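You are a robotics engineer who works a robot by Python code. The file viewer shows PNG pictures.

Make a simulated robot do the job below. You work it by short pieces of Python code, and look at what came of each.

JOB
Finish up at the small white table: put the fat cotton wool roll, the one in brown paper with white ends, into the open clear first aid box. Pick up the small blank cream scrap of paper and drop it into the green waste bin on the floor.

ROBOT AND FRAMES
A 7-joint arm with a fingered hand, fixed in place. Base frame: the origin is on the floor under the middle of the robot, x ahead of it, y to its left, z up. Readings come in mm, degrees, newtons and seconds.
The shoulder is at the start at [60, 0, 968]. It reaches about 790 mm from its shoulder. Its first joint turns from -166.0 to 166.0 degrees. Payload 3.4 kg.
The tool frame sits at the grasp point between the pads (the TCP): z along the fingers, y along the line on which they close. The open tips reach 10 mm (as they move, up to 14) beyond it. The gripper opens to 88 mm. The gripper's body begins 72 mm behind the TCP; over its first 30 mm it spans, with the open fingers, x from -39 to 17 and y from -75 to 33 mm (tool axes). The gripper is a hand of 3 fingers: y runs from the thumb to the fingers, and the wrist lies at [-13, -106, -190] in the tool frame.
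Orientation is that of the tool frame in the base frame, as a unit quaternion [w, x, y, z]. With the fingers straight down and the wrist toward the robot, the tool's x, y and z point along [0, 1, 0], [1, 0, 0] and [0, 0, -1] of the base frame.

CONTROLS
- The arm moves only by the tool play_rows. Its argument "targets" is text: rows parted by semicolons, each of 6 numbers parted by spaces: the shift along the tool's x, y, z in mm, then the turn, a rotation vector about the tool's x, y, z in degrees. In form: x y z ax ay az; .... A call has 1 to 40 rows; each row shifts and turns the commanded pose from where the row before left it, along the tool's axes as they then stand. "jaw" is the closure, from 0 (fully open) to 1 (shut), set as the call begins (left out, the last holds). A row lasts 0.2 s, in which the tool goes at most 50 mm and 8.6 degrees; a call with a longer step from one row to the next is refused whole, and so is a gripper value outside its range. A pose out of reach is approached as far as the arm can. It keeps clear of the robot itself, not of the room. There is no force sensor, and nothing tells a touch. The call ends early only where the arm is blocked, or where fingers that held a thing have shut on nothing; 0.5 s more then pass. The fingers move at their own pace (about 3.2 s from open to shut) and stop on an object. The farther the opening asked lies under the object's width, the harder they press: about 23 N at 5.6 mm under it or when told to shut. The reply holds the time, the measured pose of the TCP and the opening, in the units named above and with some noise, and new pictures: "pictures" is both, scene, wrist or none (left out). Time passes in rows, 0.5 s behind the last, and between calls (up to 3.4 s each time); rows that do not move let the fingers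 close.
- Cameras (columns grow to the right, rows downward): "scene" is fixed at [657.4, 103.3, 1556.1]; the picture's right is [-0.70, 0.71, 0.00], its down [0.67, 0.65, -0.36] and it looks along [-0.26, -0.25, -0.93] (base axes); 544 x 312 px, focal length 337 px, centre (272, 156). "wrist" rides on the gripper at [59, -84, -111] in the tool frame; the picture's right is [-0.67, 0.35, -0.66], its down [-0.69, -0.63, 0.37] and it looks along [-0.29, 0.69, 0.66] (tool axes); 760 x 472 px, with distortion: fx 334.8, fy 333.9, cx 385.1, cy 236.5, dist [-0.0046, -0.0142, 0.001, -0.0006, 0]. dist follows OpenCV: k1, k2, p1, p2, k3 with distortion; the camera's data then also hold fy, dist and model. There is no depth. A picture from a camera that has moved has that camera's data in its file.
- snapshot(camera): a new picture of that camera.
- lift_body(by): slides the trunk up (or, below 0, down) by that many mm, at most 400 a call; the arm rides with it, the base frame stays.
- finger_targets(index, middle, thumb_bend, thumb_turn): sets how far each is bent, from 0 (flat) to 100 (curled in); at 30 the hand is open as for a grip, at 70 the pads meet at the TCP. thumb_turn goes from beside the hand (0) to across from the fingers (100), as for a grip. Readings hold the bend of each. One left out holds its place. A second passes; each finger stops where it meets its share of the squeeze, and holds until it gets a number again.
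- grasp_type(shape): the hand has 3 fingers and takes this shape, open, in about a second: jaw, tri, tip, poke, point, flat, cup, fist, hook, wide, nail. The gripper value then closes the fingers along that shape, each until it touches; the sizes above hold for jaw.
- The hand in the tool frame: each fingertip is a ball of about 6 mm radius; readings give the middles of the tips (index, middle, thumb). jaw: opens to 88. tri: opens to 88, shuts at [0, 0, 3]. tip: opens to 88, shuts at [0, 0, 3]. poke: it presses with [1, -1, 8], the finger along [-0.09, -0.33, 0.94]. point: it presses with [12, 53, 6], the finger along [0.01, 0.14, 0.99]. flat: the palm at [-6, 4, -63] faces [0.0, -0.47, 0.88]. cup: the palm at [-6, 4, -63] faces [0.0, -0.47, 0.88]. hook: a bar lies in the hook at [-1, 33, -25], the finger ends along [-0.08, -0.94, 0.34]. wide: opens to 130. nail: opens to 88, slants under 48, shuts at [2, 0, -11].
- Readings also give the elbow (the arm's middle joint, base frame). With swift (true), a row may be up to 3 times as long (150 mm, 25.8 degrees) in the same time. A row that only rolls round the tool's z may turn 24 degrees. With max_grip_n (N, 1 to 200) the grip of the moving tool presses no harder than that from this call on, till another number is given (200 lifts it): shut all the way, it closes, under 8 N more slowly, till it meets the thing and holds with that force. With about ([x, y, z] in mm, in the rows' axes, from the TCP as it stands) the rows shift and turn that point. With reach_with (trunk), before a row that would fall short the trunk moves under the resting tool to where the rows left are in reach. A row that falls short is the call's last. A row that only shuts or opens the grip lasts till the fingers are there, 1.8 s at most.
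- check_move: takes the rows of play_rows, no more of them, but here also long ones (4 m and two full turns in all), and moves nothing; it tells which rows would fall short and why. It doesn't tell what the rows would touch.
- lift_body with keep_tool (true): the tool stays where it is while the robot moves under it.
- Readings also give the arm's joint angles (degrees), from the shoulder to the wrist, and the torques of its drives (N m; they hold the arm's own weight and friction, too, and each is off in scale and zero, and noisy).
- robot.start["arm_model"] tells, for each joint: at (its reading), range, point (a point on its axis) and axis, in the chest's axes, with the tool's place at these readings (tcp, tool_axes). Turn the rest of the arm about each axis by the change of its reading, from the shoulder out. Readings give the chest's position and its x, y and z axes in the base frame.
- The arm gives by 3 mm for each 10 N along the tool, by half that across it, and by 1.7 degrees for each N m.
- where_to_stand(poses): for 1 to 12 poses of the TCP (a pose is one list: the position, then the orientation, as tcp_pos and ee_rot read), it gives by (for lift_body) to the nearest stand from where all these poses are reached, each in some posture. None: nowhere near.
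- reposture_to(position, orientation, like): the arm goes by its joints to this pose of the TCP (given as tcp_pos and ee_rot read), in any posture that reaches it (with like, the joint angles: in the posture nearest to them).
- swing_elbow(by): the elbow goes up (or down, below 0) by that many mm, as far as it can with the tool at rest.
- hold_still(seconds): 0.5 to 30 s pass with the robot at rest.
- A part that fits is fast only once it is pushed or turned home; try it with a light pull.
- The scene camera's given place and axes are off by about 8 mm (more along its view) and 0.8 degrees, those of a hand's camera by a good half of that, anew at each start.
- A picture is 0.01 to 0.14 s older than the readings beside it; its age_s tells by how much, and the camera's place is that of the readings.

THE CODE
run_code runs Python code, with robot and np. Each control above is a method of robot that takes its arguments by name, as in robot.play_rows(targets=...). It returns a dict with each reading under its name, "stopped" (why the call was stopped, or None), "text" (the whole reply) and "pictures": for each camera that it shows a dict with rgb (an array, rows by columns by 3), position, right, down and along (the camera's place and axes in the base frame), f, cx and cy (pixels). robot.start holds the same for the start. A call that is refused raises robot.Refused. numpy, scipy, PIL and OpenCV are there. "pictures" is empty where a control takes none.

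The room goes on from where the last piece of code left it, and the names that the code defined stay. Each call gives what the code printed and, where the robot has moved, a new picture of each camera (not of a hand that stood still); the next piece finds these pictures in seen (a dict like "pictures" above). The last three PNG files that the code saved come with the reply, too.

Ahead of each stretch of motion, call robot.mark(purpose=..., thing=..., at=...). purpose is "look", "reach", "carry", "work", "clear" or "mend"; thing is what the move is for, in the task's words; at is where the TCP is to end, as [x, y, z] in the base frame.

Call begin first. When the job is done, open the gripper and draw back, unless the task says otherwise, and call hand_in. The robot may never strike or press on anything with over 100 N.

Request:
begin()

```text
The code runs in /workdir/runs/start0.
t: 0.0
tcp_pos: [461.9, -57.4, 1018.5]
ee_rot: [0.0, 0.707, 0.707, 0.001]
opening: 87.3
shape: jaw
bend: [30.0, 30.0, 30.0, 97.0]
fingertips: [[4.8, 49.5, 1.8], [-9.3, 50.1, 2.8], [-0.2, -50.8, 1.2]]
joint angles: [10.4, -9.2, -2.5, 109.3, 10.6, 44.0, -18.2]
joint torques: [0.12, -4.94, -0.36, -5.46, 0.16, -0.36, 0.03]
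elbow: [55.2, 1.4, 1232.7]
trunk travel left (down, up): [-441.0, 149.0]
chest position: [-0.1, -0.2, 967.5]
chest axes: [[1.0, -0.0002, 0.0005], [0.0002, 1.0, -0.0005], [-0.0005, 0.0005, 1.0]]
at 0 s; pictures: scene, wrist
```

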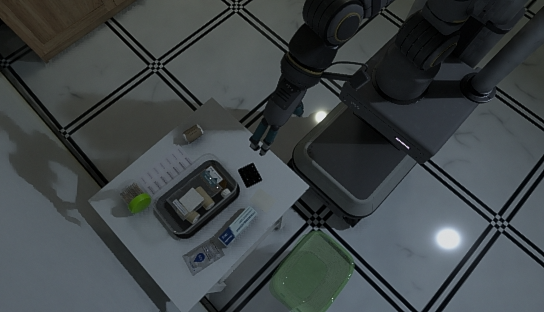

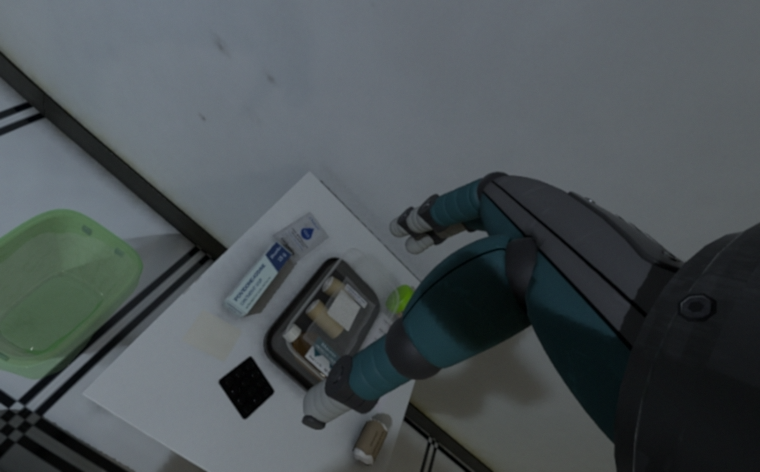

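```python
from PIL import Image
import cv2
S=robot.start
print({k:v for k,v in S.items() if k not in('pictures','text')})
for k,p in S['pictures'].items():
    print(k,{a:b for a,b in p.items() if a!='rgb'})
def crop(p,box,s,name,gain=1.6):
    im=p['rgb'] if isinstance(p,dict) else p
    x0,y0,x1,y1=box
    c=im[y0:y1,x0:x1].astype(np.float32)
    c=np.clip(c*gain,0,255).astype(np.uint8)
    c=cv2.resize(c,None,fx=s,fy=s,interpolation=cv2.INTER_CUBIC)
    Image.fromarray(c).save(name)
P0=S['pictures']
crop(P0['scene'],(80,85,370,312),4,'a.png')
crop(P0['wrist'],(60,160,460,472),3,'b.png')
```

```text
{'stopped': None, 't': 0.0, 'tcp_pos': [461.9, -57.4, 1018.5], 'ee_rot': [0.0, 0.707, 0.707, 0.001], 'opening': 87.3, 'shape': 'jaw', 'bend': [30.0, 30.0, 30.0, 97.0], 'fingertips': [[4.8, 49.5, 1.8], [-9.3, 50.1, 2.8], [-0.2, -50.8, 1.2]], 'joint angles': [10.4, -9.2, -2.5, 109.3, 10.6, 44.0, -18.2], 'joint torques': [0.12, -4.94, -0.36, -5.46, 0.16, -0.36, 0.03], 'elbow': [55.2, 1.4, 1232.7], 'trunk travel left (down, up)': [-441.0, 149.0], 'chest position': [-0.1, -0.2, 967.5], 'chest axes': [[1.0, -0.0002, 0.0005], [0.0002, 1.0, -0.0005], [-0.0005, 0.0005, 1.0]], 'arm_model': {'at': [10.38, -9.16, -2.46, 109.34, 10.6, 44.04, -18.19], 'range': [[-164.0, 164.0], [-84.0, 118.0], [-147.0, 147.0], [2.0, 147.0], [-164.0, 164.0], [-115.0, 115.0], [-172.0, 172.0]], 'point': [[60.4, -0.4, -153.2], [60.5, -0.4, 0.3], [48.3, 1.8, 77.5], [52.8, -0.6, 262.8], [154.1, -23.8, 278.9], [356.9, -69.6, 241.4], [399.0, -69.6, 185.5]], 'axis': [[-0.0005, 0.0005, -1.0], [0.1803, 0.9836, 0.0004], [-0.1561, 0.0282, 0.9873], [0.2218, 0.9751, 0.0072], [0.9599, -0.217, -0.1774], [0.2495, 0.9499, 0.1881], [0.6013, 0.0003, -0.799]], 'slides': [False, False, False, False, False, False, False], 'tcp':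 [462.7, -56.9, 51.6], 'tool_axes': [[0.0001, 1.0, 0.0004], [1.0, -0.0001, -0.0007], [-0.0007, 0.0004, -1.0]]}}
scene {'position': array([ 657.4,  103.3, 1556.1]), 'right': array([-0.6999,  0.7143,  0.    ]), 'down': array([ 0.6667,  0.6533, -0.3587]), 'along': array([-0.2562, -0.2511, -0.9334]), 'f': 337.0, 'cx': 272.0, 'cy': 156.0, 'age_s': 0.064}
wrist {'position': array([ 376.7,    4.1, 1130.6]), 'right': array([ 0.3481, -0.6703,  0.6554]), 'down': array([-0.6305, -0.6848, -0.3654]), 'along': array([ 0.6938, -0.2861, -0.6609]), 'f': 334.8, 'cx': 385.1, 'cy': 236.5, 'fy': 333.9, 'dist': array([-0.0046, -0.0142,  0.001 , -0.0006,  0.    ]), 'model': 'radial', 'age_s': 0.025}
at 0 s; pictures: a.png, b.png
```

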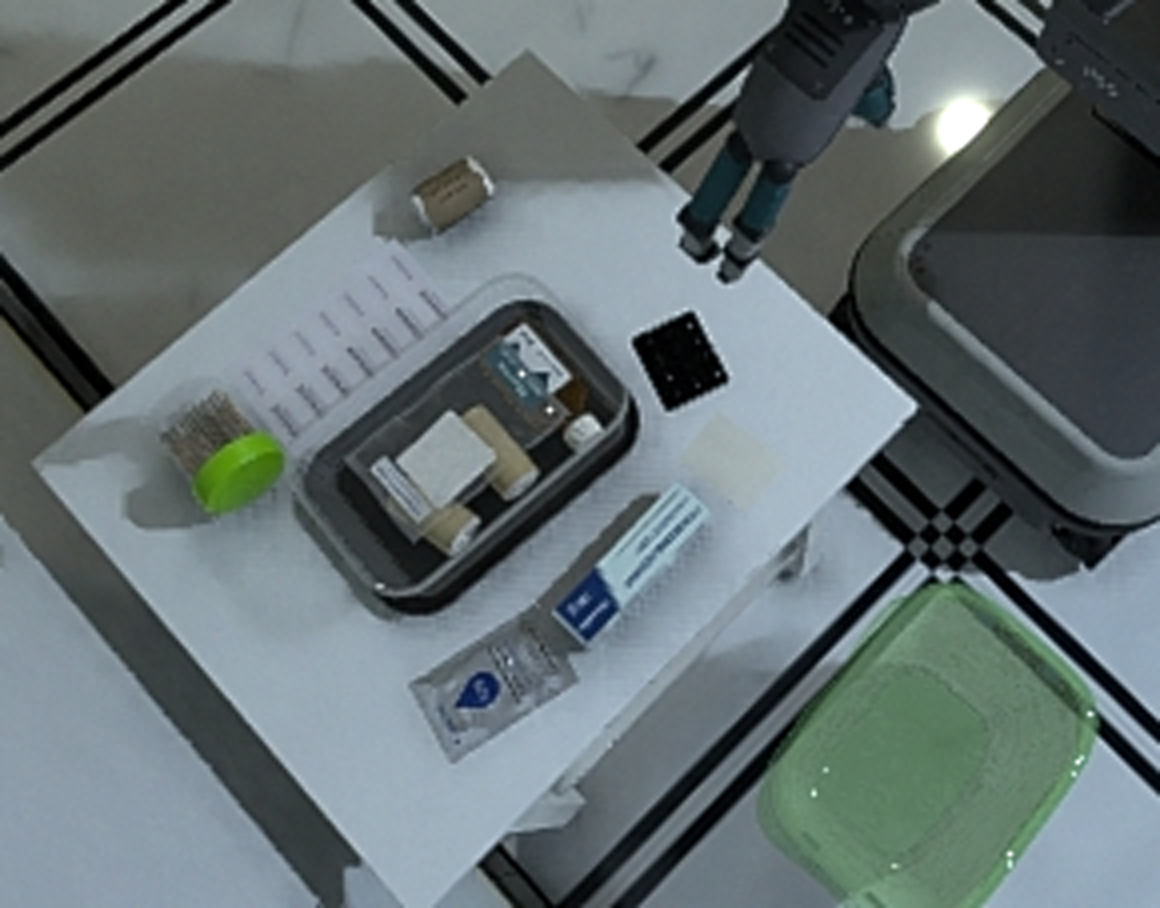

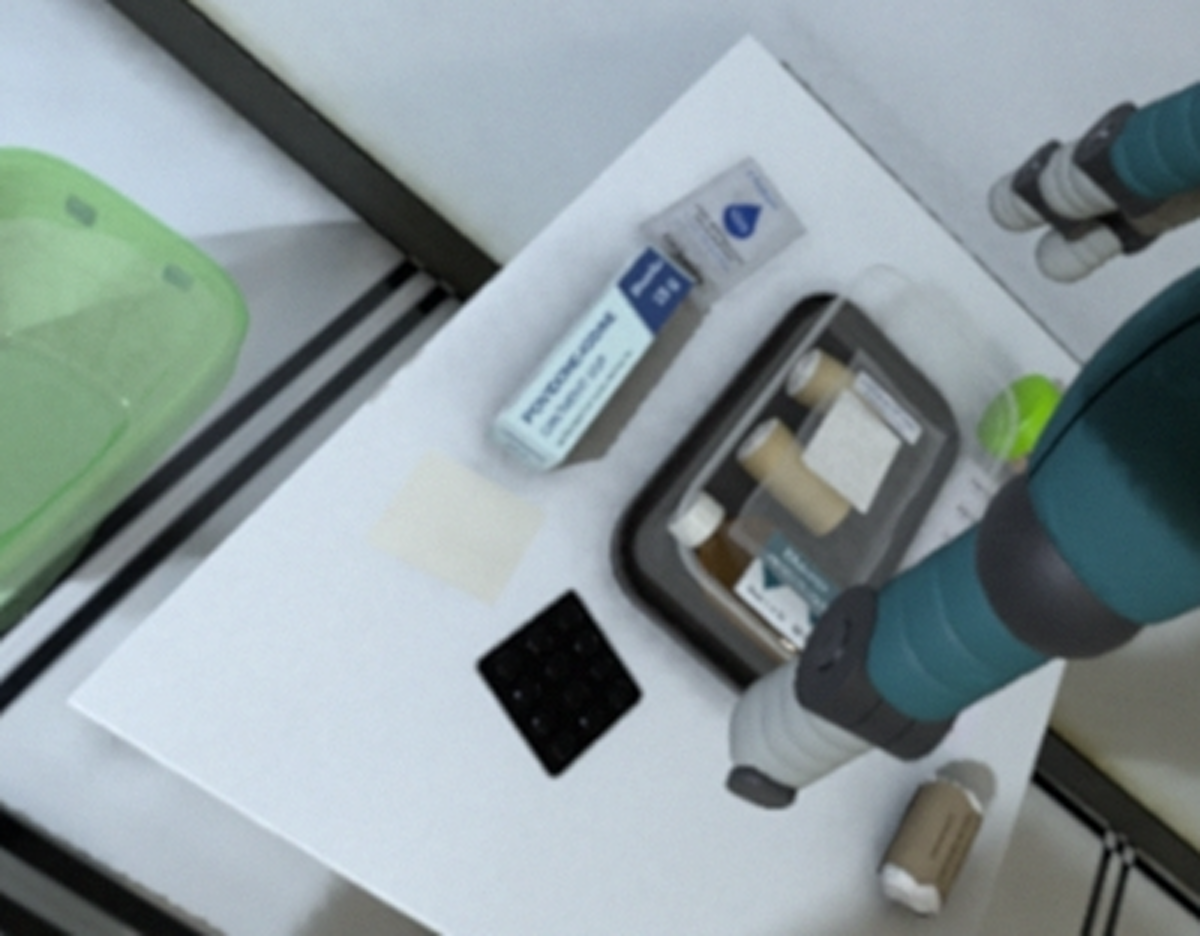

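```python
from scipy.spatial.transform import Rotation as Rot
def ray(p,u,v):
    if 'dist' in p:
        K=np.array([[p['f'],0,p['cx']],[0,p['fy'],p['cy']],[0,0,1]])
        x,y=cv2.undistortPoints(np.array([[[u,v]]],float),K,np.array(p['dist'])).ravel()
    else:
        x,y=(u-p['cx'])/p['f'],(v-p['cy'])/p['f']
    d=np.array(p['right'])*x+np.array(p['down'])*y+np.array(p['along'])
    return np.array(p['position'],float),d/np.linalg.norm(d)
def proj(p,X):
    d=np.array(X,float)-p['position']
    c=np.array([d@p['right'],d@p['down'],d@p['along']])
    if 'dist' in p:
        K=np.array([[p['f'],0,p['cx']],[0,p['fy'],p['cy']],[0,0,1]])
        return cv2.projectPoints(c.reshape(1,1,3),np.zeros(3),np.zeros(3),K,np.array(p['dist']))[0].ravel()
    return np.array([p['cx']+p['f']*c[0]/c[2],p['cy']+p['f']*c[1]/c[2]])
def tri(obs):
    A=np.zeros((3,3));b=np.zeros(3);R=[]
    for p,u,v in obs:
        o,d=ray(p,u,v);M=np.eye(3)-np.outer(d,d);A+=M;b+=M@o;R.append((o,M))
    X=np.linalg.solve(A,b)
    return X.round(1),[round(float(np.linalg.norm(M@(X-o))),1) for o,M in R]
def onz(p,u,v,z):
    o,d=ray(p,u,v);return (o+d*(z-o[2])/d[2]).round(1)
def avg(cam,n=6):
    ims=[]
    for i in range(n):
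        r=robot.snapshot(camera=cam);p=r['pictures'][cam];ims.append(p['rgb'].astype(np.float32))
    p=dict(p);p['rgb']=np.mean(ims,0);return p
s0=avg('scene');w0=avg('wrist')
def sa(x,y): return (s0,80+(x+.5)/4-.5,85+(y+.5)/4-.5)
def wb(x,y): return (w0,60+(x+.5)/3-.5,160+(y+.5)/3-.5)
pairs={'table c1':((917,407),(70,702)),'blk1':((693,310),(554,778)),'blk2':((730,379),(476,665)),'blk3':((668,412),(572,588)),'blk4':((631,341),(643,694)),
'sach1':((455,762),(750,158)),'sach2':((409,683),(806,232)),'drop':((482,690),(741,220)),'roll':((453,195),(932,846)),'cap':((583,433),(696,520)),'pap1':((722,414),(491,602)),'pap2':((781,461),(370,542)),'pap3':((745,509),(430,452)),'pap4':((680,459),(546,510)),'green':((240,473),(1020,417))}
for k,(a,b) in pairs.items(): print(k,tri([sa(*a),wb(*b)]))
crop(s0,(140,110,290,250),8,'a.png',2)
crop(w0,(250,235,420,472),5,'b.png',2)
crop(s0,(0,0,544,312),2,'c.png',2)
```

```text
table c1 (array([401.8,   0.9, 655.9]), [4.2, 4.2])
blk1 (array([ 461.4, -160.8,  651.1]), [5.0, 5.0])
blk2 (array([ 479.2, -104.6,  654.7]), [5.2, 5.2])
blk3 (array([ 525.9, -119.1,  652.6]), [5.0, 5.0])
blk4 (array([ 508.1, -176.2,  648.9]), [5.0, 5.0])
sach1 (array([778.1, -51.4, 656.8]), [3.7, 3.7])
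sach2 (array([ 767.7, -107.8,  655.3]), [5.0, 5.0])
drop (array([737.2, -71. , 659.7]), [4.2, 4.2])
roll (array([ 524.7, -348.1,  661.4]), [3.8, 3.8])
cap (array([ 578.9, -145.7,  668.4]), [5.0, 5.0])
pap1 (array([501.1, -91.7, 656.4]), [3.9, 3.9])
pap2 (array([494.8, -39.1, 652.2]), [5.1, 5.1])
pap3 (array([535.8, -32.6, 655. ]), [5.5, 5.5])
pap4 (array([543.7, -87.2, 659.9]), [5.6, 5.6])
green (array([ 757.4, -285.1,  680.3]), [4.0, 4.0])
at 0 s; pictures: a.png, b.png, c.png
```

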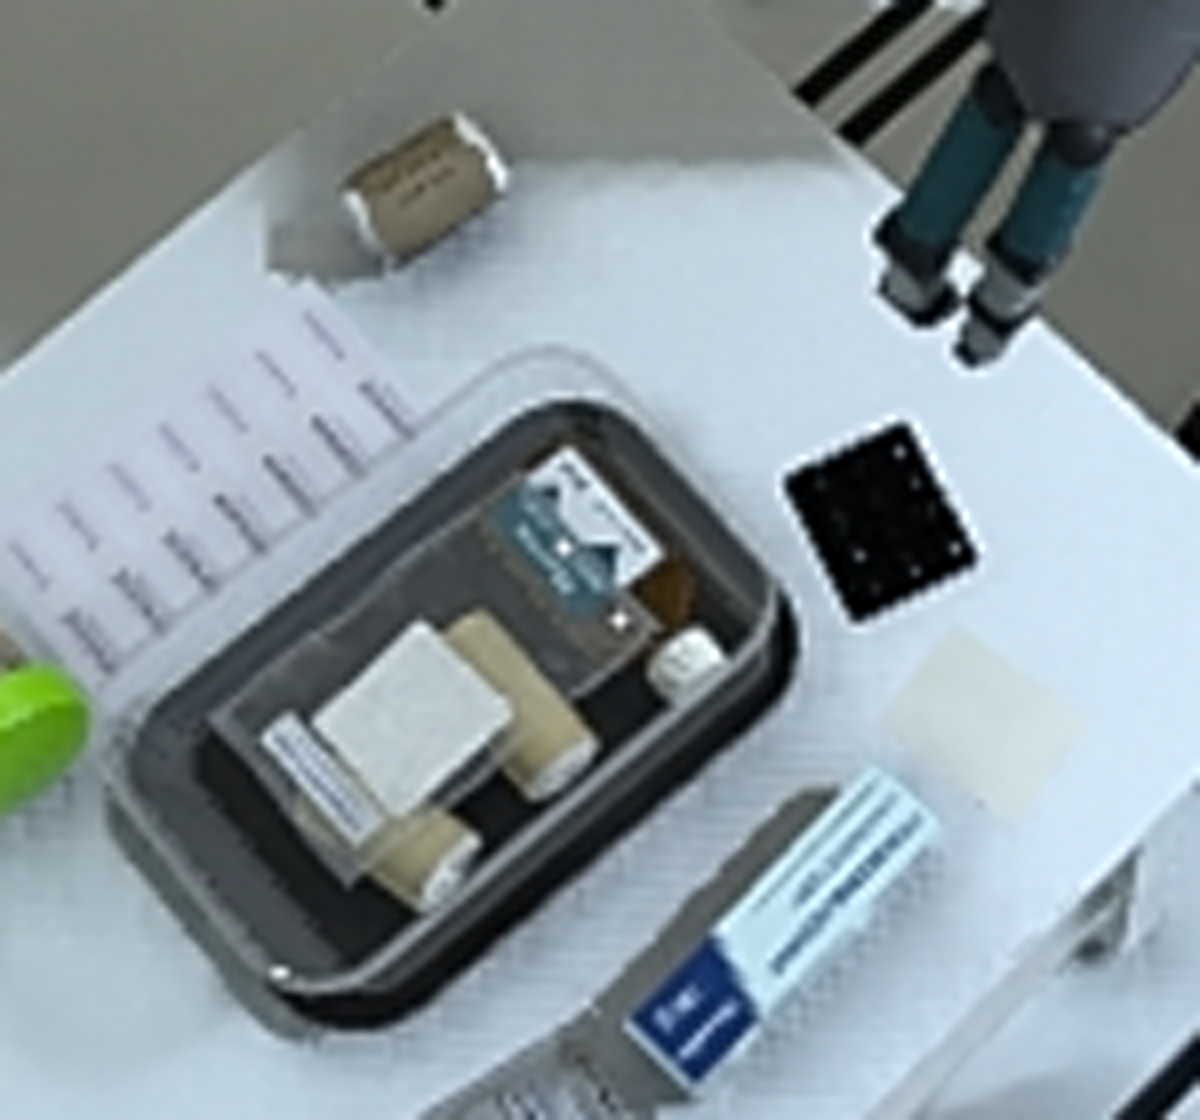

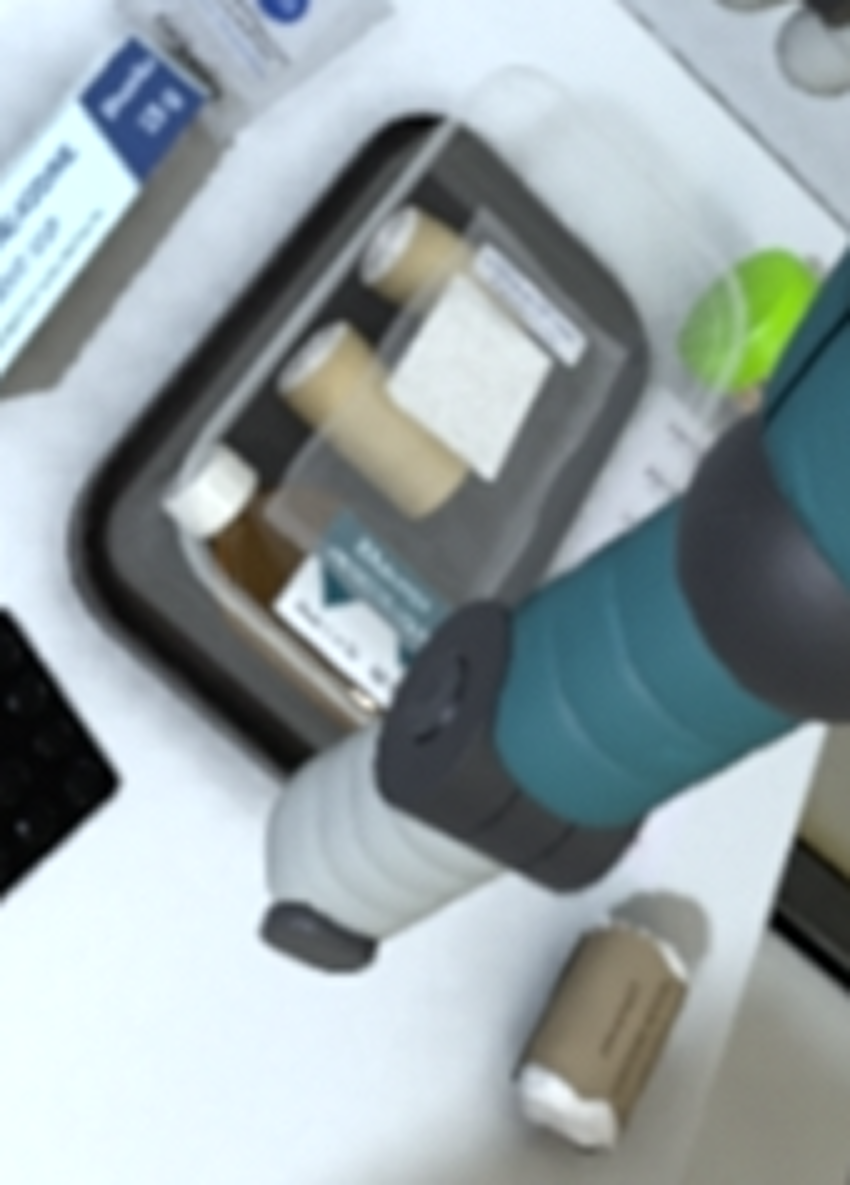

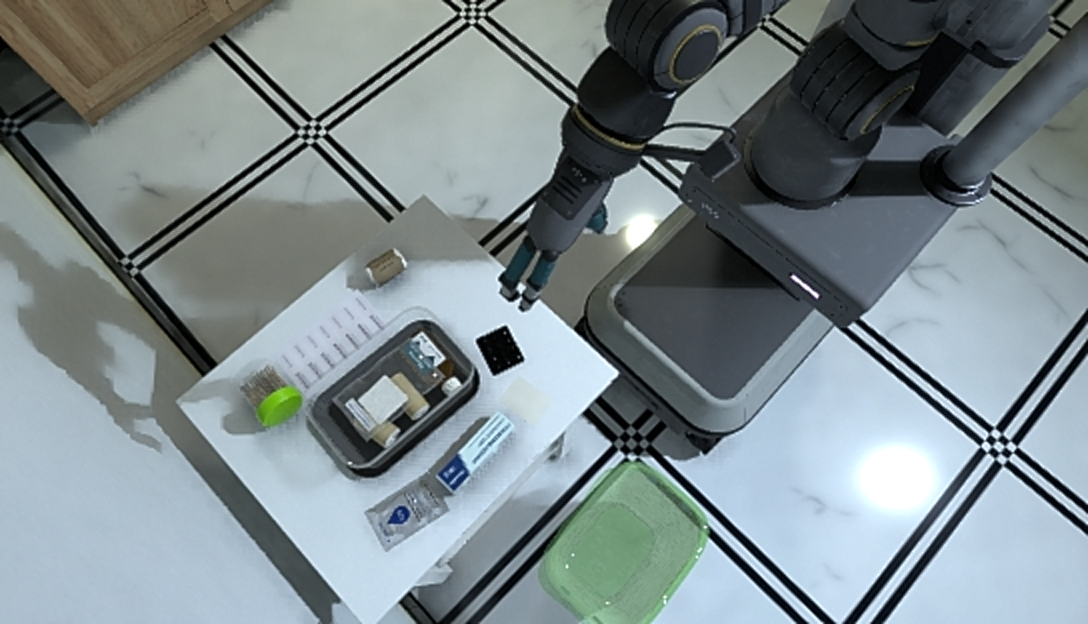

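```python
def C(p,box,s): return lambda x,y:(p,box[0]+(x+.5)/s-.5,box[1]+(y+.5)/s-.5)
A=C(s0,(140,110),8);B=C(w0,(250,235),5);Cc=C(s0,(0,0),2)
for k,a,b in [('gz1',(420,620),(492,480)),('gz2',(516,715),(386,385)),('gz3',(398,820),(460,276)),('gz4',(312,722),(553,362)),('lab1',(665,555),(275,606)),('band1',(565,772),(308,355)),('band2',(450,875),(388,243)),('rollnear',(485,152),(565,1105)),('lbl1',(355,848),(487,243)),('lbl2',(262,738),(588,345))]:
    print(k,tri([A(*a),B(*b)]))
for z in (665,670):
    print('roll s',onz(*A(365,230),z),onz(*A(485,150),z),'w',onz(*B(645,960),z),onz(*B(565,1105),z))
    print('sides', onz(*B(552,1000),z),onz(*B(652,1060),z))
for z in (710,720,730,740):
    print(z,'s',[onz(*A(*q),z)[:2] for q in [(545,348),(775,610),(320,990),(105,770),(550,820)]])
    print(z,'w',[onz(*B(*q),z)[:2] for q in [(180,520),(515,68),(742,320),(330,270)]])
print('table',[onz(*sa(*q),652) for q in [(917,407),(530,50),(33,463),(435,905)]])
print('table w',[onz(*wb(*q),652) for q in [(70,702),(750,35),(1060,690),(440,933)]])
for z in (200,250,300,350):
    print(z,'bin s',[onz(*Cc(*q),z)[:2] for q in [(632,461),(710,535),(540,575),(665,615)]],'w',[onz(w0,*q,z)[:2] for q in [(65,209),(142,265),(35,377)]])
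```

```text
gz1 (array([ 632.3, -217.3,  683.3]), [4.5, 4.5])
gz2 (array([ 631.1, -168.2,  687.6]), [4.9, 4.9])
gz3 (array([ 680.9, -171.2,  684.7]), [4.1, 4.1])
gz4 (array([ 679.8, -216. ,  685.2]), [4.1, 4.1])
lab1 (array([ 559.1, -176. ,  681. ]), [4.7, 4.7])
band1 (array([ 631.8, -147.6,  669.6]), [5.0, 5.0])
band2 (array([ 681.1, -148.9,  671.1]), [4.7, 4.7])
rollnear (array([ 500.9, -341. ,  666.3]), [4.8, 4.8])
lbl1 (array([ 696.6, -173. ,  686.9]), [4.5, 4.5])
lbl2 (array([ 694.7, -224.4,  685. ]), [3.5, 3.5])
roll s [ 549.4 -354.   665. ] [ 497.9 -347.2  665. ] w [ 549.7 -346.3  665. ] [ 502.6 -336.5  665. ]
sides [ 523.9 -318.7  665. ] [ 527.  -361.6  665. ]
roll s [ 550.  -351.5  670. ] [ 498.8 -344.7  670. ] w [ 547.9 -342.5  670. ] [ 501.2 -332.9  670. ]
sides [ 522.3 -315.2  670. ] [ 525.4 -357.7  670. ]
710 s [array([ 540.6, -254.2]), array([ 549.3, -132.2]), array([ 731.3, -144.2]), array([ 734.7, -246.2]), array([ 646.3, -133.1])]
710 w [array([ 549.6, -124.7]), array([ 740.6, -135.7]), array([ 729.4, -258.5]), array([ 634.4, -120.9])]
720 s [array([ 542., -250.]), array([ 550.5, -129.5]), array([ 730.4, -141.3]), array([ 733.8, -242. ]), array([ 646.4, -130.3])]
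720 w [array([ 545.5, -121.6]), array([ 732. , -132.4]), array([ 721. , -252.2]), array([ 628.3, -117.9])]
730 s [array([ 543.3, -245.8]), array([ 551.8, -126.7]), array([ 729.6, -138.4]), array([ 732.9, -237.9]), array([ 646.6, -127.5])]
730 w [array([ 541.4, -118.6]), array([ 723.3, -129. ]), array([ 712.6, -246. ]), array([ 622.2, -115. ])]
740 s [array([ 544.7, -241.6]), array([ 553.1, -123.9]), array([ 728.7, -135.5]), array([ 732. , -233.8]), array([ 646.7, -124.7])]
740 w [array([ 537.2, -115.5]), array([ 714.7, -125.7]), array([ 704.2, -239.8]), array([ 616.1, -112. ])]
table [array([402.1,  -3.5, 652. ]), array([ 399.6, -407.7,  652. ]), array([ 854.7, -408.7,  652. ]), array([841.7,  -2.2, 652. ])]
table w [array([400.6,   4.9, 652. ]), array([856.1,   3.3, 652. ]), array([ 644.8, -401.8,  652. ]), array([ 399.2, -149.9,  652. ])]
200 bin s [array([389.3,  84. ]), array([389.3, 283.8]), array([667.7, 101.5]), array([555.7, 313.7])] w [array([677.3, 314.9]), array([683.6, 119.2]), array([405. ,  89.4])]
250 bin s [array([399.2,  84.7]), array([399.2, 277.1]), array([667.3, 101.6]), array([559.4, 306. ])] w [array([661.1, 298.2]), array([667.1, 113. ]), array([403.5,  84.8])]
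300 bin s [array([409.1,  85.4]), array([409. , 270.4]), array([666.9, 101.6]), array([563.2, 298.2])] w [array([645. , 281.5]), array([650.6, 106.8]), array([401.9,  80.2])]
350 bin s [array([418.9,  86.1]), array([418.9, 263.8]), array([666.5, 101.7]), array([566.9, 290.4])] w [array([628.8, 264.8]), array([634.1, 100.6]), array([400.4,  75.6])]
at 0 s; pictures: none, as the robot has not moved
```

```python
def Rq(q): return Rot.from_quat([q[1],q[2],q[3],q[0]])
def qR(R): q=R.as_quat(); return [q[3],q[0],q[1],q[2]]
R0=Rot.from_matrix(np.array([[0,1,0],[1,0,0],[0,0,-1.]]).T)
def ori(yaw,tx=0,ty=0): return Rot.from_euler('z',yaw,degrees=True)*R0*Rot.from_rotvec([tx,ty,0],degrees=True)
cmd={'p':np.array(S['tcp_pos'],float),'R':Rq(S['ee_rot'])}
def rows_from(poses):
    p,R=cmd['p'].copy(),cmd['R'];out=[]
    for P,Q in poses:
        d=R.inv().apply(np.array(P)-p);a=(R.inv()*Q).as_rotvec(degrees=True)
        out.append(' '.join('%.3f'%v for v in list(d)+list(a)));p,R=np.array(P,float),Q
    return '; '.join(out)
def path(pts,R1=None,v=35,w=7,n=None,rfrac=(0,1),rad=40):
    # polyline with rounded corners, eased timing
    R1=cmd['R'] if R1 is None else R1
    W=[cmd['p'].copy()]+[np.array(q,float) for q in pts]
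    D=[W[0]]
    for i in range(1,len(W)-1):
        a,b,c=W[i-1],W[i],W[i+1]
        r1=min(rad,np.linalg.norm(b-a)*.5);r2=min(rad,np.linalg.norm(c-b)*.5)
        p0=b+(a-b)/np.linalg.norm(a-b)*r1;p2=b+(c-b)/np.linalg.norm(c-b)*r2
        for t in np.linspace(0,1,12): D.append((1-t)**2*p0+2*t*(1-t)*b+t*t*p2)
    D.append(W[-1]);D=np.array(D)
    s=np.r_[0,np.cumsum(np.linalg.norm(np.diff(D,axis=0),axis=1)+1e-9)]
    rv=(cmd['R'].inv()*R1).as_rotvec();ang=np.degrees(np.linalg.norm(rv))/(rfrac[1]-rfrac[0])
    m=max(s[-1]/v,ang/w)
    if n is None: n=int(np.ceil(m))+(2 if m>2 else 1 if m>1 else 0)
    n=max(n,1)
    sp=np.array([min(1,(i+1)/3,(n-i)/3) for i in range(n)]);f=np.cumsum(sp)/sp.sum()
    return [(np.array([np.interp(t*s[-1],s,D[:,k]) for k in range(3)]),cmd['R']*Rot.from_rotvec(rv*np.clip((t-rfrac[0])/(rfrac[1]-rfrac[0]),0,1))) for t in f]
log=[]
def show(r):
    for k in ('stopped','t','tcp_pos','ee_rot','opening','shape','bend','fingertips','joint angles','joint torques','elbow','chest position'): print(k,r.get(k))
def play(poses,**kw):
    r=robot.play_rows(targets=rows_from(poses),**kw)
    if r['stopped']: 
        print(r['text']);cmd['p']=np.array(r['tcp_pos'],float);cmd['R']=Rq(r['ee_rot'])
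    else: cmd['p'],cmd['R']=np.array(poses[-1][0],float),poses[-1][1]
    log.append(r);show(r);return r
pp=path([[524,-342,770]],ori(-100))
print(len(pp))
print(robot.check_move(targets=rows_from(pp+[([524,-342,668],ori(-100)),([524,-342,780],ori(-100)),([610,-195,780],ori(-90)),([610,-195,705],ori(-90))]))['text'])
```

```text
17
every row is in reach
fingertips at the last pose, as now bent (base frame): [[615.0, -244.0, 704.0], [601.0, -245.0, 703.0], [610.0, -145.0, 704.0]]
at 0 s; pictures: scene, wrist
```

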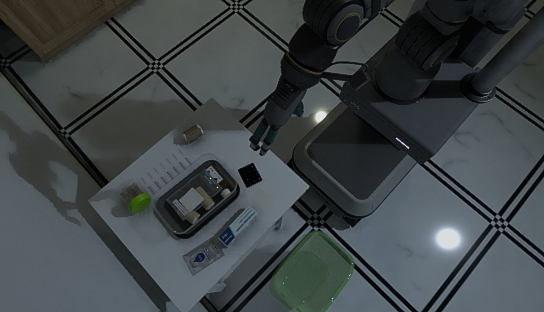

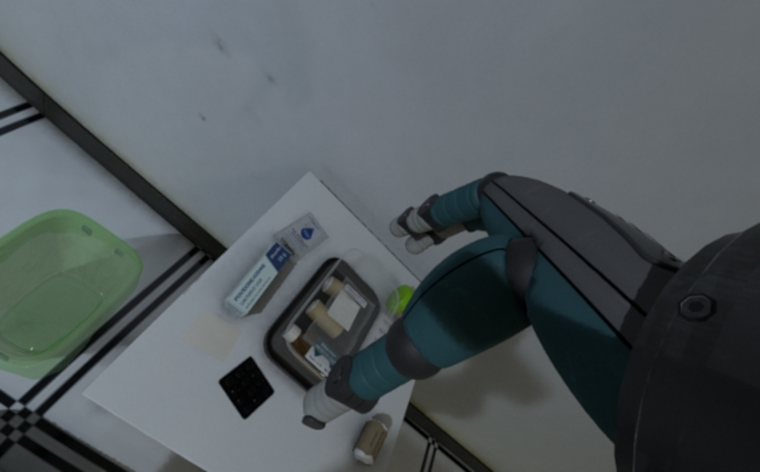

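```python
robot.mark(purpose='reach',thing='fat cotton wool roll',at=[524,-342,668])
r=play(pp[:9],pictures='wrist');w1=avg('wrist',4);s1=avg('scene',4)
r=play(pp[9:],pictures='wrist');w2=avg('wrist',4);s2=avg('scene',4)
crop(w1,(0,100,560,472),2.2,'a.png',1.8)
crop(w2,(0,100,560,472),2.2,'b.png',1.8)
```

```text
stopped None
t 2.5
tcp_pos [496.9, -209.7, 887.5]
ee_rot [0.0, 0.949, 0.316, 0.0]
opening 87.8
shape jaw
bend [30.0, 30.0, 30.0, 97.0]
fingertips [[4.8, 49.5, 1.8], [-9.3, 50.1, 2.8], [-0.2, -50.8, 1.2]]
joint angles [13.8, 15.7, -7.0, 105.8, -34.9, 31.3, 59.0]
joint torques [0.35, -8.92, -0.68, -4.82, -0.22, -0.33, 0.0]
elbow [159.8, -27.0, 1205.1]
chest position [0.1, -0.3, 967.5]
stopped None
t 5.4
tcp_pos [522.1, -342.3, 772.1]
ee_rot [-0.001, 0.996, -0.089, 0.0]
opening 87.8
shape jaw
bend [30.0, 30.0, 30.0, 97.0]
fingertips [[4.8, 49.5, 1.8], [-9.3, 50.1, 2.8], [-0.2, -50.8, 1.2]]
joint angles [17.5, 58.0, -16.6, 61.9, -26.9, 54.0, 89.6]
joint torques [0.54, -12.72, -1.56, -4.96, -0.27, 0.05, 0.01]
elbow [286.0, -82.8, 1076.3]
chest position [0.2, -0.3, 967.4]
at 5 s; pictures: scene, wrist, a.png, b.png
```

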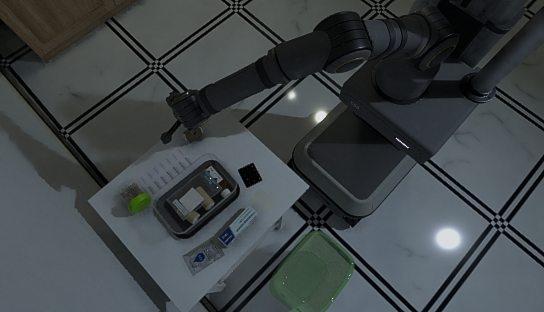

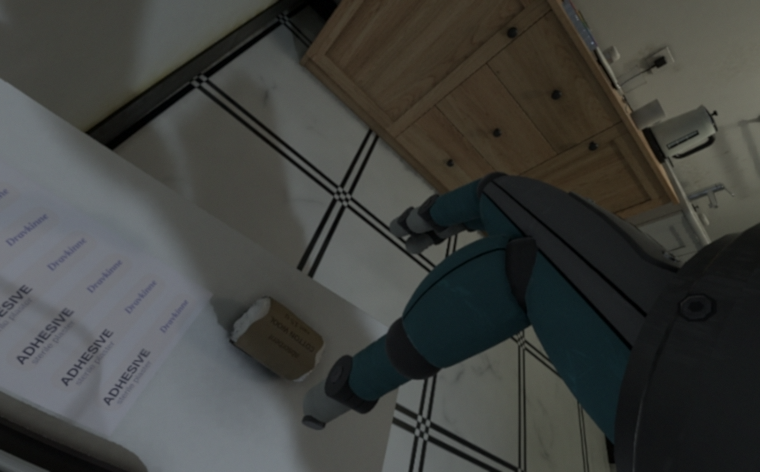

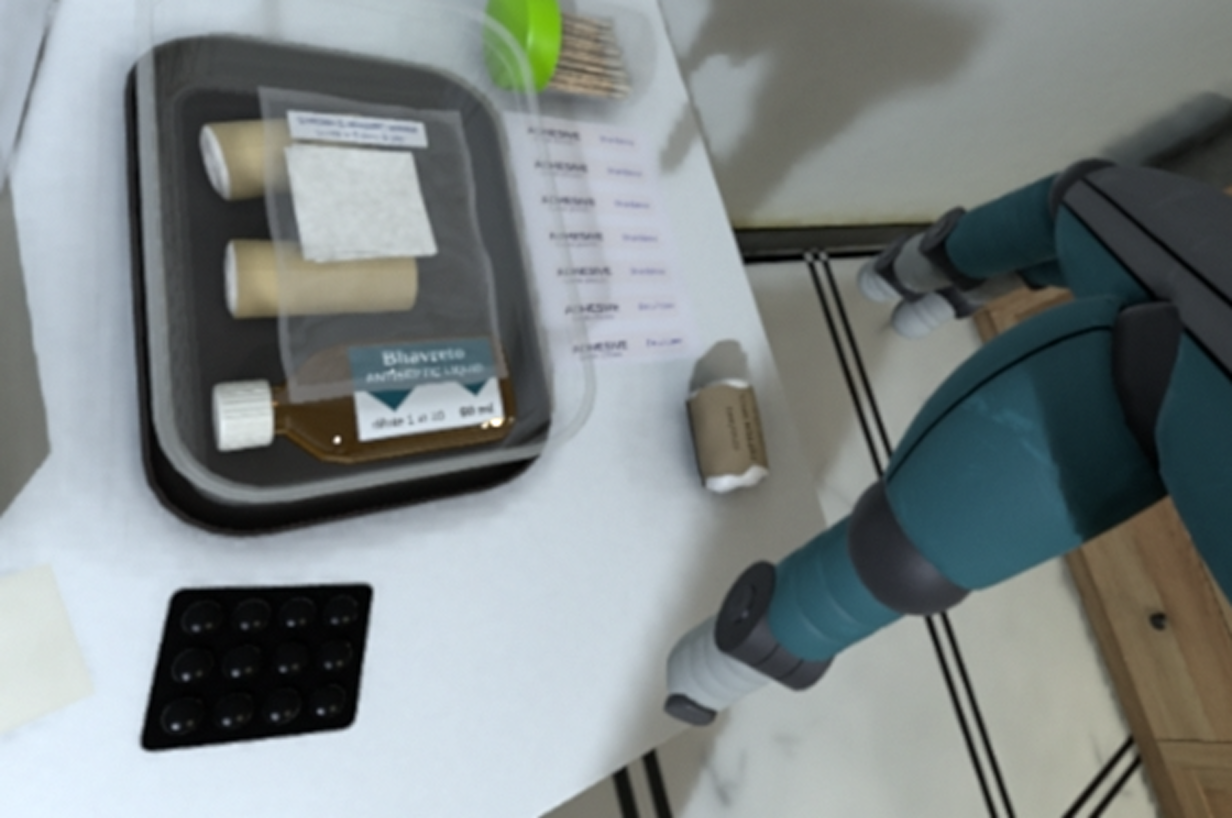

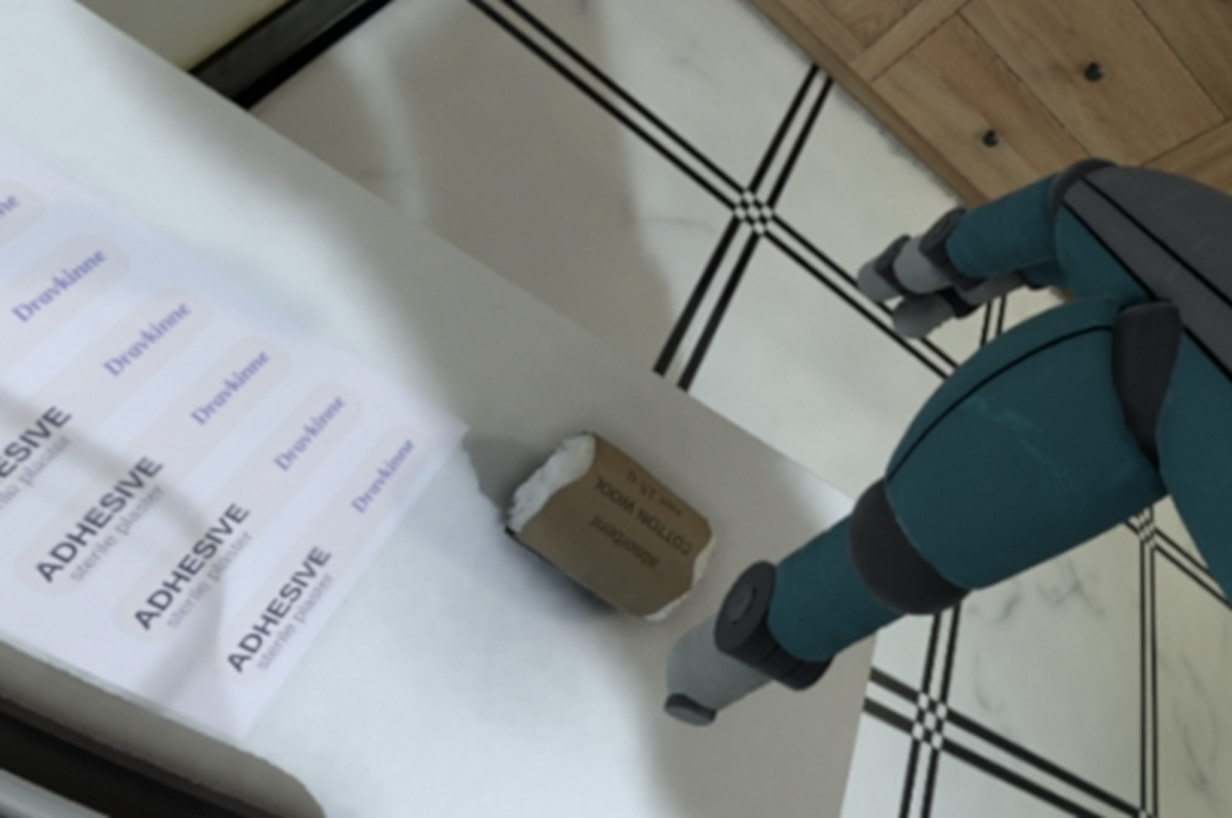

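```python
W1=C(w1,(0,100),2.2);W2=C(w2,(0,100),2.2)
print(w1['position'],w2['position'])
print('blk1',tri([wb(554,778),W1(355,728)]),'blk2',tri([wb(476,665),W1(140,752)]),'blk3',tri([wb(572,588),W1(173,588)]),'blk4',tri([wb(643,694),W1(374,583)]))
print('pap',tri([wb(491,602),W1(94,688)]),tri([wb(546,510),W1(50,565)]))
print('adh1',tri([W1(600,347),W2(279,608)]),'dr1',tri([W1(664,342),W2(384,474)]),'adh2',tri([W1(592,309),W2(191,565)]),'dr2',tri([W1(657,305),W2(310,432)]),'dr3',tri([W1(648,270),W2(231,386)]))
print('roll',tri([wb(932,846),W1(727,435),W2(612,527)]))
print('gz',tri([B(492,480),W1(437,254)]),tri([B(386,385),W1(303,259)]),tri([B(460,276),W1(286,147)]))
print('lab',tri([B(275,606),W1(360,440)]),tri([B(345,512),W1(350,348)]))
print('bag',tri([B(262,515),W1(290,402)]),tri([B(482,207),W1(259,88)]))
print('floor',tri([W2(753,212),Cc(310,132)]),onz(*W2(753,212),0),onz(*Cc(310,132),0))
crop(w2,(200,270,360,410),7,'a.png',2.6)
crop(w1,(280,240,380,340),8,'b.png',2.2)
crop(w1,(0,50,330,380),3.5,'c.png',2.0)
```

```text
[ 491.3 -105.   999.3] [ 597.1 -268.1  883.9]
blk1 (array([ 458.9, -156.5,  657. ]), [3.3, 3.3]) blk2 (array([ 477.2, -101.1,  654.2]), [2.4, 2.4]) blk3 (array([ 524.7, -116.4,  649.5]), [2.4, 2.4]) blk4 (array([ 505.8, -172.7,  651.6]), [3.3, 3.3])
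pap (array([501.3, -92.3, 645.4]), [3.2, 3.2]) (array([543.6, -86.1, 649.2]), [4.0, 4.0])
adh1 (array([ 583.5, -293.2,  652.7]), [0.2, 0.2]) dr1 (array([ 581. , -331. ,  652.5]), [0.1, 0.1]) adh2 (array([ 604.6, -294.5,  653.2]), [0.2, 0.2]) dr2 (array([ 601.8, -331.3,  656.1]), [0.1, 0.1]) dr3 (array([ 622.8, -332.4,  656.3]), [0.5, 0.5])
roll (array([ 521.7, -339.7,  669.5]), [2.2, 1.6, 0.9])
gz (array([ 627.2, -211.9,  688.4]), [2.8, 2.8]) (array([ 630.8, -166.5,  682.8]), [3.0, 3.0]) (array([ 682.4, -170. ,  678.1]), [2.4, 2.4])
lab (array([ 555.5, -171.5,  685.4]), [2.8, 2.8]) (array([ 592.1, -176.2,  681.4]), [2.0, 2.0])
bag (array([ 574.4, -154. ,  683.6]), [2.3, 2.3]) (array([ 715. , -166.5,  670.3]), [2.4, 2.4])
floor (array([  299.5, -1136.5,    11.2]), [6.7, 6.7]) [  290.7 -1142.5     0. ] [  302.  -1150.3     0. ]
at 5 s; pictures: a.png, b.png, c.png
```

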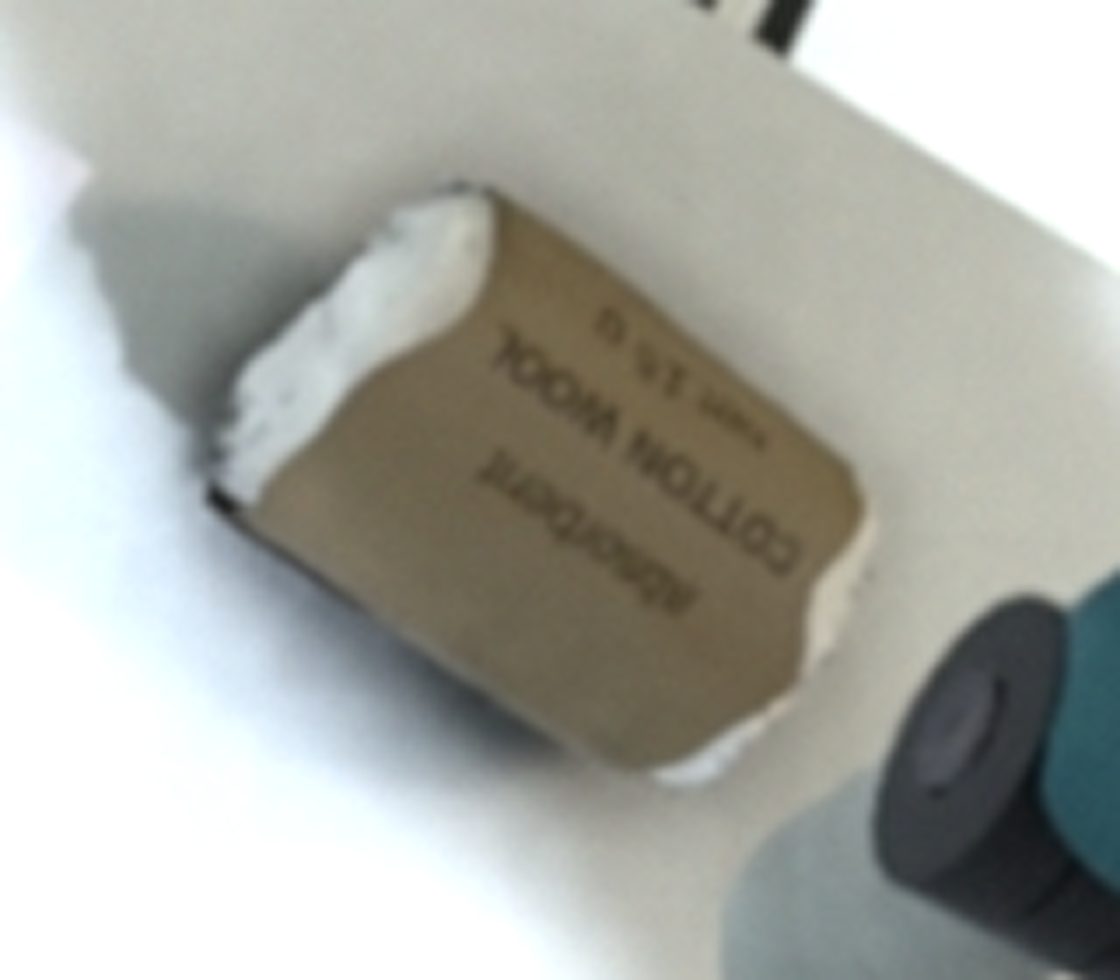

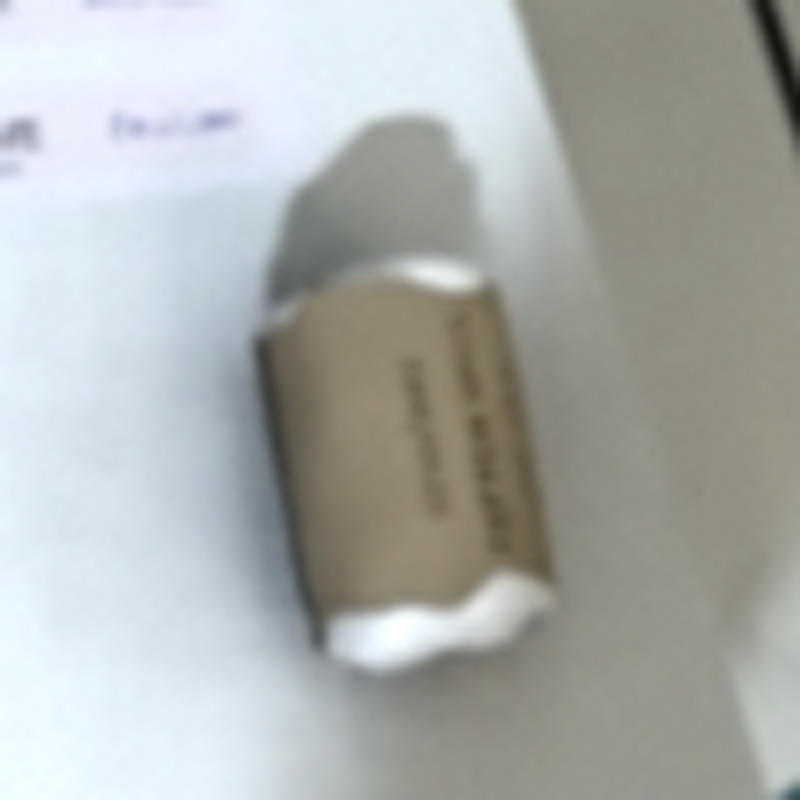

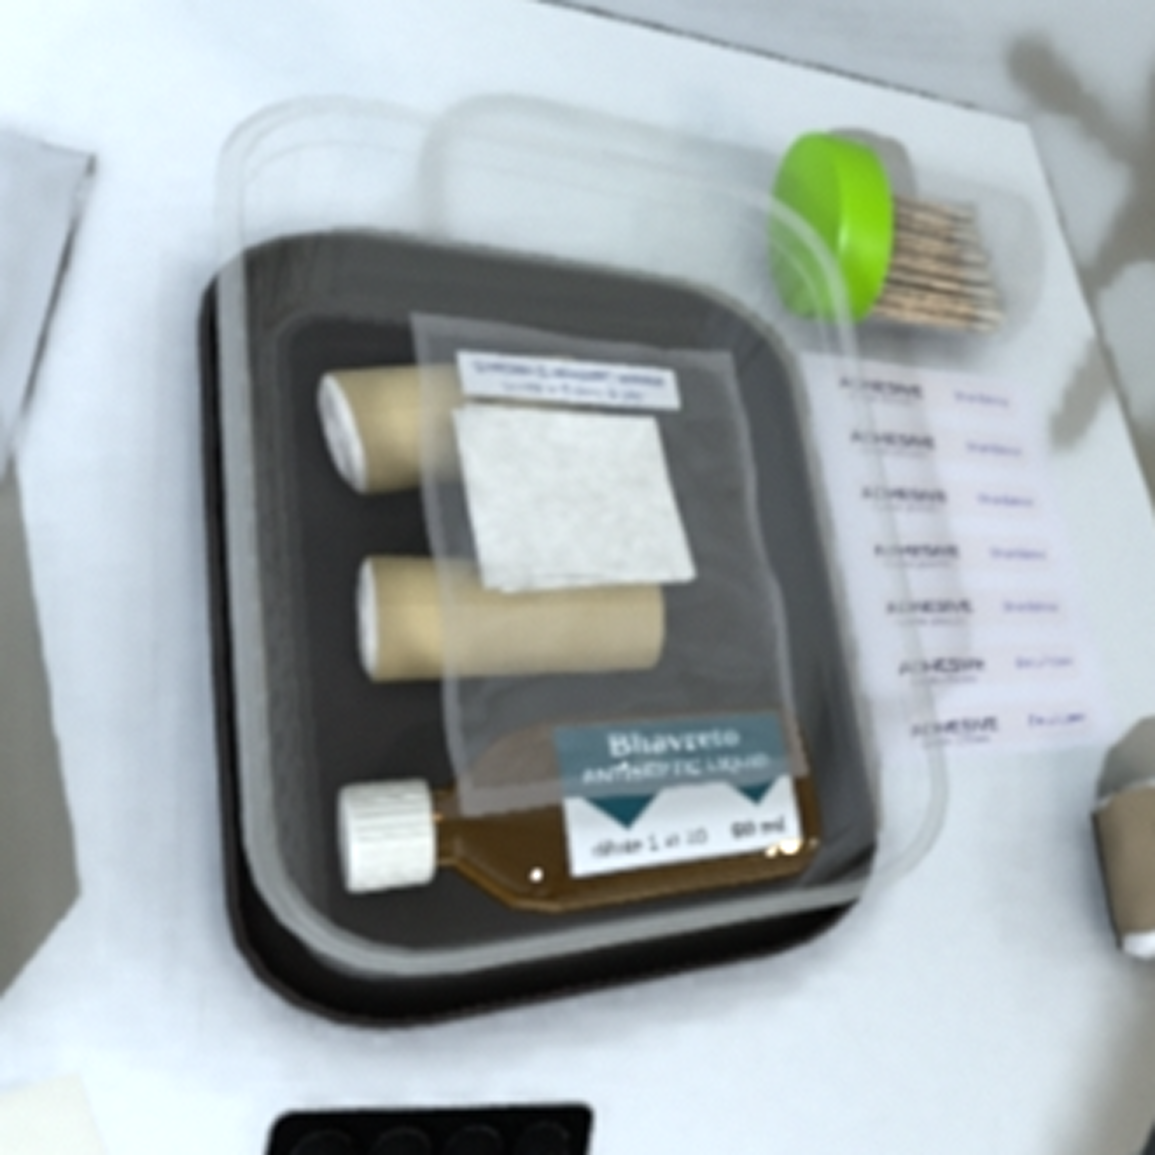

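```python
from scipy.optimize import least_squares
def corr(p,x):
    M=np.array([p['right'],p['down'],p['along']]).T
    M2=M@Rot.from_rotvec(x[3:6],degrees=True).as_matrix()
    q=dict(p);q['position']=np.array(p['position'])+M@x[:3];q['right'],q['down'],q['along']=M2.T;return q
tracks=[]
def T(obs,z=None): tracks.append((obs,z))
T([sa(917,407),wb(70,702)],'t')
T([A(908,421),wb(554,778),W1(355,728)],'t');T([A(980,560),wb(476,665),W1(140,752)],'t');T([A(857,625),wb(572,588),W1(173,588)],'t');T([A(781,483),wb(643,694),W1(374,583)],'t')
T([sa(455,762),wb(750,158)]);T([sa(409,683),wb(806,232),C(w1,(0,50),3.5)(95,156)]);T([sa(482,690),wb(741,220)])
T([A(963,625),wb(491,602),W1(94,688)],'t');T([A(1088,722),wb(370,542)],'t');T([A(1012,820),wb(430,452)],'t');T([A(880,720),wb(546,510),W1(50,565)],'t')
T([A(420,620),B(492,480),W1(437,254)]);T([A(516,715),B(386,385),W1(303,259)]);T([A(398,820),B(460,276),W1(286,147)]);T([A(312,722),B(553,362),W1(412,152)])
T([A(665,555),B(275,606),W1(360,440)]);T([A(355,848),B(487,243),W1(287,111)]);T([A(262,738),B(588,345),W1(423,122)])
T([W1(600,347),W2(279,608),A(386,408)],'t');T([W1(664,342),W2(384,474),A(324,335)],'t');T([W1(592,309),W2(191,565),A(336,447)],'t');T([W1(657,305),W2(310,432),A(275,373)],'t');T([W1(648,270),W2(231,386),A(225,410)],'t');T([W1(640,238),W2(147,339),A(177,448)],'t');T([W1(632,204),W2(59,285),A(128,486)],'t')
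T([W2(753,212),Cc(310,132)],'f')
T([sa(33,463),C(w1,(0,50),3.5)(1030,124)],'t')
def BA(tracks,zt=652,extra=None):
    X0=np.array([tri(o)[0] for o,_ in tracks])
    def res(v):
        xs,xw,z=v[:6],v[6:12],v[12];X=v[13:].reshape(-1,3)
        r=list(xs/np.array([6,6,12,.6,.6,.6]))+list(xw/np.array([3,3,6,.35,.35,.35]))
        cache={}
        for (obs,k),x in zip(tracks,X):
            for p,u,w in obs:
                if id(p) not in cache: cache[id(p)]=corr(p,xw if 'dist' in p else xs)
                r+=list((proj(cache[id(p)],x)-[u,w])/(0.9 if 'dist' in p else .5))
            if k=='t': r.append((x[2]-z)/1)
            if k=='f': r.append(x[2]/1)
        if extra: r+=list(extra(xs,xw,z))
        return np.array(r)
    o=least_squares(res,np.r_[np.zeros(12),zt,X0.ravel()],loss='soft_l1')
    sd=np.sqrt(np.diag(np.linalg.inv(o.jac.T@o.jac)))
    print(o.x[:13].round(2),sd[:13].round(2),np.sqrt(np.mean(o.fun**2)))
    return o.x[:6],o.x[6:12],o.x[12],o.x[13:].reshape(-1,3)
xs,xw,zt,X=BA(tracks);print(X.round(1))
def cc(o): return (corr(o[0],xw if 'dist' in o[0] else xs),o[1],o[2])
def tri2(obs): return tri([cc(o) for o in obs])
print('roll',tri2([sa(453,195),wb(932,846),W1(727,435),W2(612,527)]))
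R2=C(w2,(200,270),7);R1_=C(w1,(280,240),8)
print('txt',tri2([R2(485,460),R1_(408,358)]),tri2([R2(692,603),R1_(438,520)]))
for q in [(490,188),(850,465),(210,500),(610,765)]: print(onz(*cc(R2(*q)),670))
def overlay(p,pts,box,s,name,gain=2,rad=None,cor=True):
    q=corr(p,xw if 'dist' in p else xs) if cor else p
    crop(p,box,s,name,gain);im=np.array(Image.open(name))
    for x in pts:
        u=(proj(q,x)-box[:2]+.5)*s-.5
        rr=3 if rad is None else int(rad*q['f']/((x-q['position'])@q['along'])*s)
        cv2.circle(im,(int(u[0]),int(u[1])),rr,(255,0,0),1)
    Image.fromarray(im).save(name)
def tips(r): return [np.array(r['tcp_pos'])+Rq(r['ee_rot']).apply(t) for t in r['fingertips']]
overlay(w2,tips(r),(260,180,480,450),4,'a.png',2.2,6)
overlay(w2,tips(r),(260,180,480,450),4,'b.png',2.2,6,False)
```

```text
[ 2.0400e+00  1.9400e+00 -9.7200e+00 -2.9000e-01  5.1000e-01 -3.8000e-01
 -3.2600e+00 -2.4800e+00 -2.0000e+00 -2.7000e-01 -3.9000e-01 -5.5000e-01
  6.4227e+02] [4.73 4.38 6.95 0.24 0.26 0.29 3.79 2.68 3.9  0.28 0.23 0.18 5.64] 0.47268263113029235
[[  395.2     7.9   642.1]
 [  456.3  -156.    642.4]
 [  474.9   -97.6   642.6]
 [  523.2  -112.7   642.3]
 [  504.7  -171.2   642.1]
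 [  780.7   -43.4   641.3]
 [  770.   -101.5   642.3]
 [  738.8   -63.6   645.3]
 [  498.6   -88.5   642.1]
 [  490.1   -31.3   642.2]
 [  532.7   -24.8   642.1]
 [  541.2   -82.5   642.3]
 [  631.   -211.8   674.7]
 [  630.1  -162.6   677.8]
 [  680.7  -164.7   675.2]
 [  679.6  -210.3   677. ]
 [  556.5  -170.3   673.1]
 [  696.7  -166.9   676.8]
 [  694.6  -217.5   678.2]
 [  586.9  -291.7   642.3]
 [  584.5  -330.8   642.1]
 [  608.9  -293.    642.3]
 [  606.4  -332.1   642.3]
 [  628.4  -333.4   642.3]
 [  649.8  -334.2   642.2]
 [  671.7  -335.6   642.3]
 [  302.5 -1125.2     0. ]
 [  857.4  -400.3   642.4]]
roll (array([ 522.3, -341.4,  658.7]), [1.0, 0.7, 0.2, 0.4])
txt (array([ 535.2, -335.5,  675.8]), [0.4, 0.4]) (array([ 511.4, -332.8,  675.3]), [0.5, 0.5])
[ 544.5 -360.3  670. ]
[ 498.4 -354.   670. ]
[ 553.2 -324.3  670. ]
[ 510.1 -319.   670. ]
at 5 s; pictures: a.png, b.png
```

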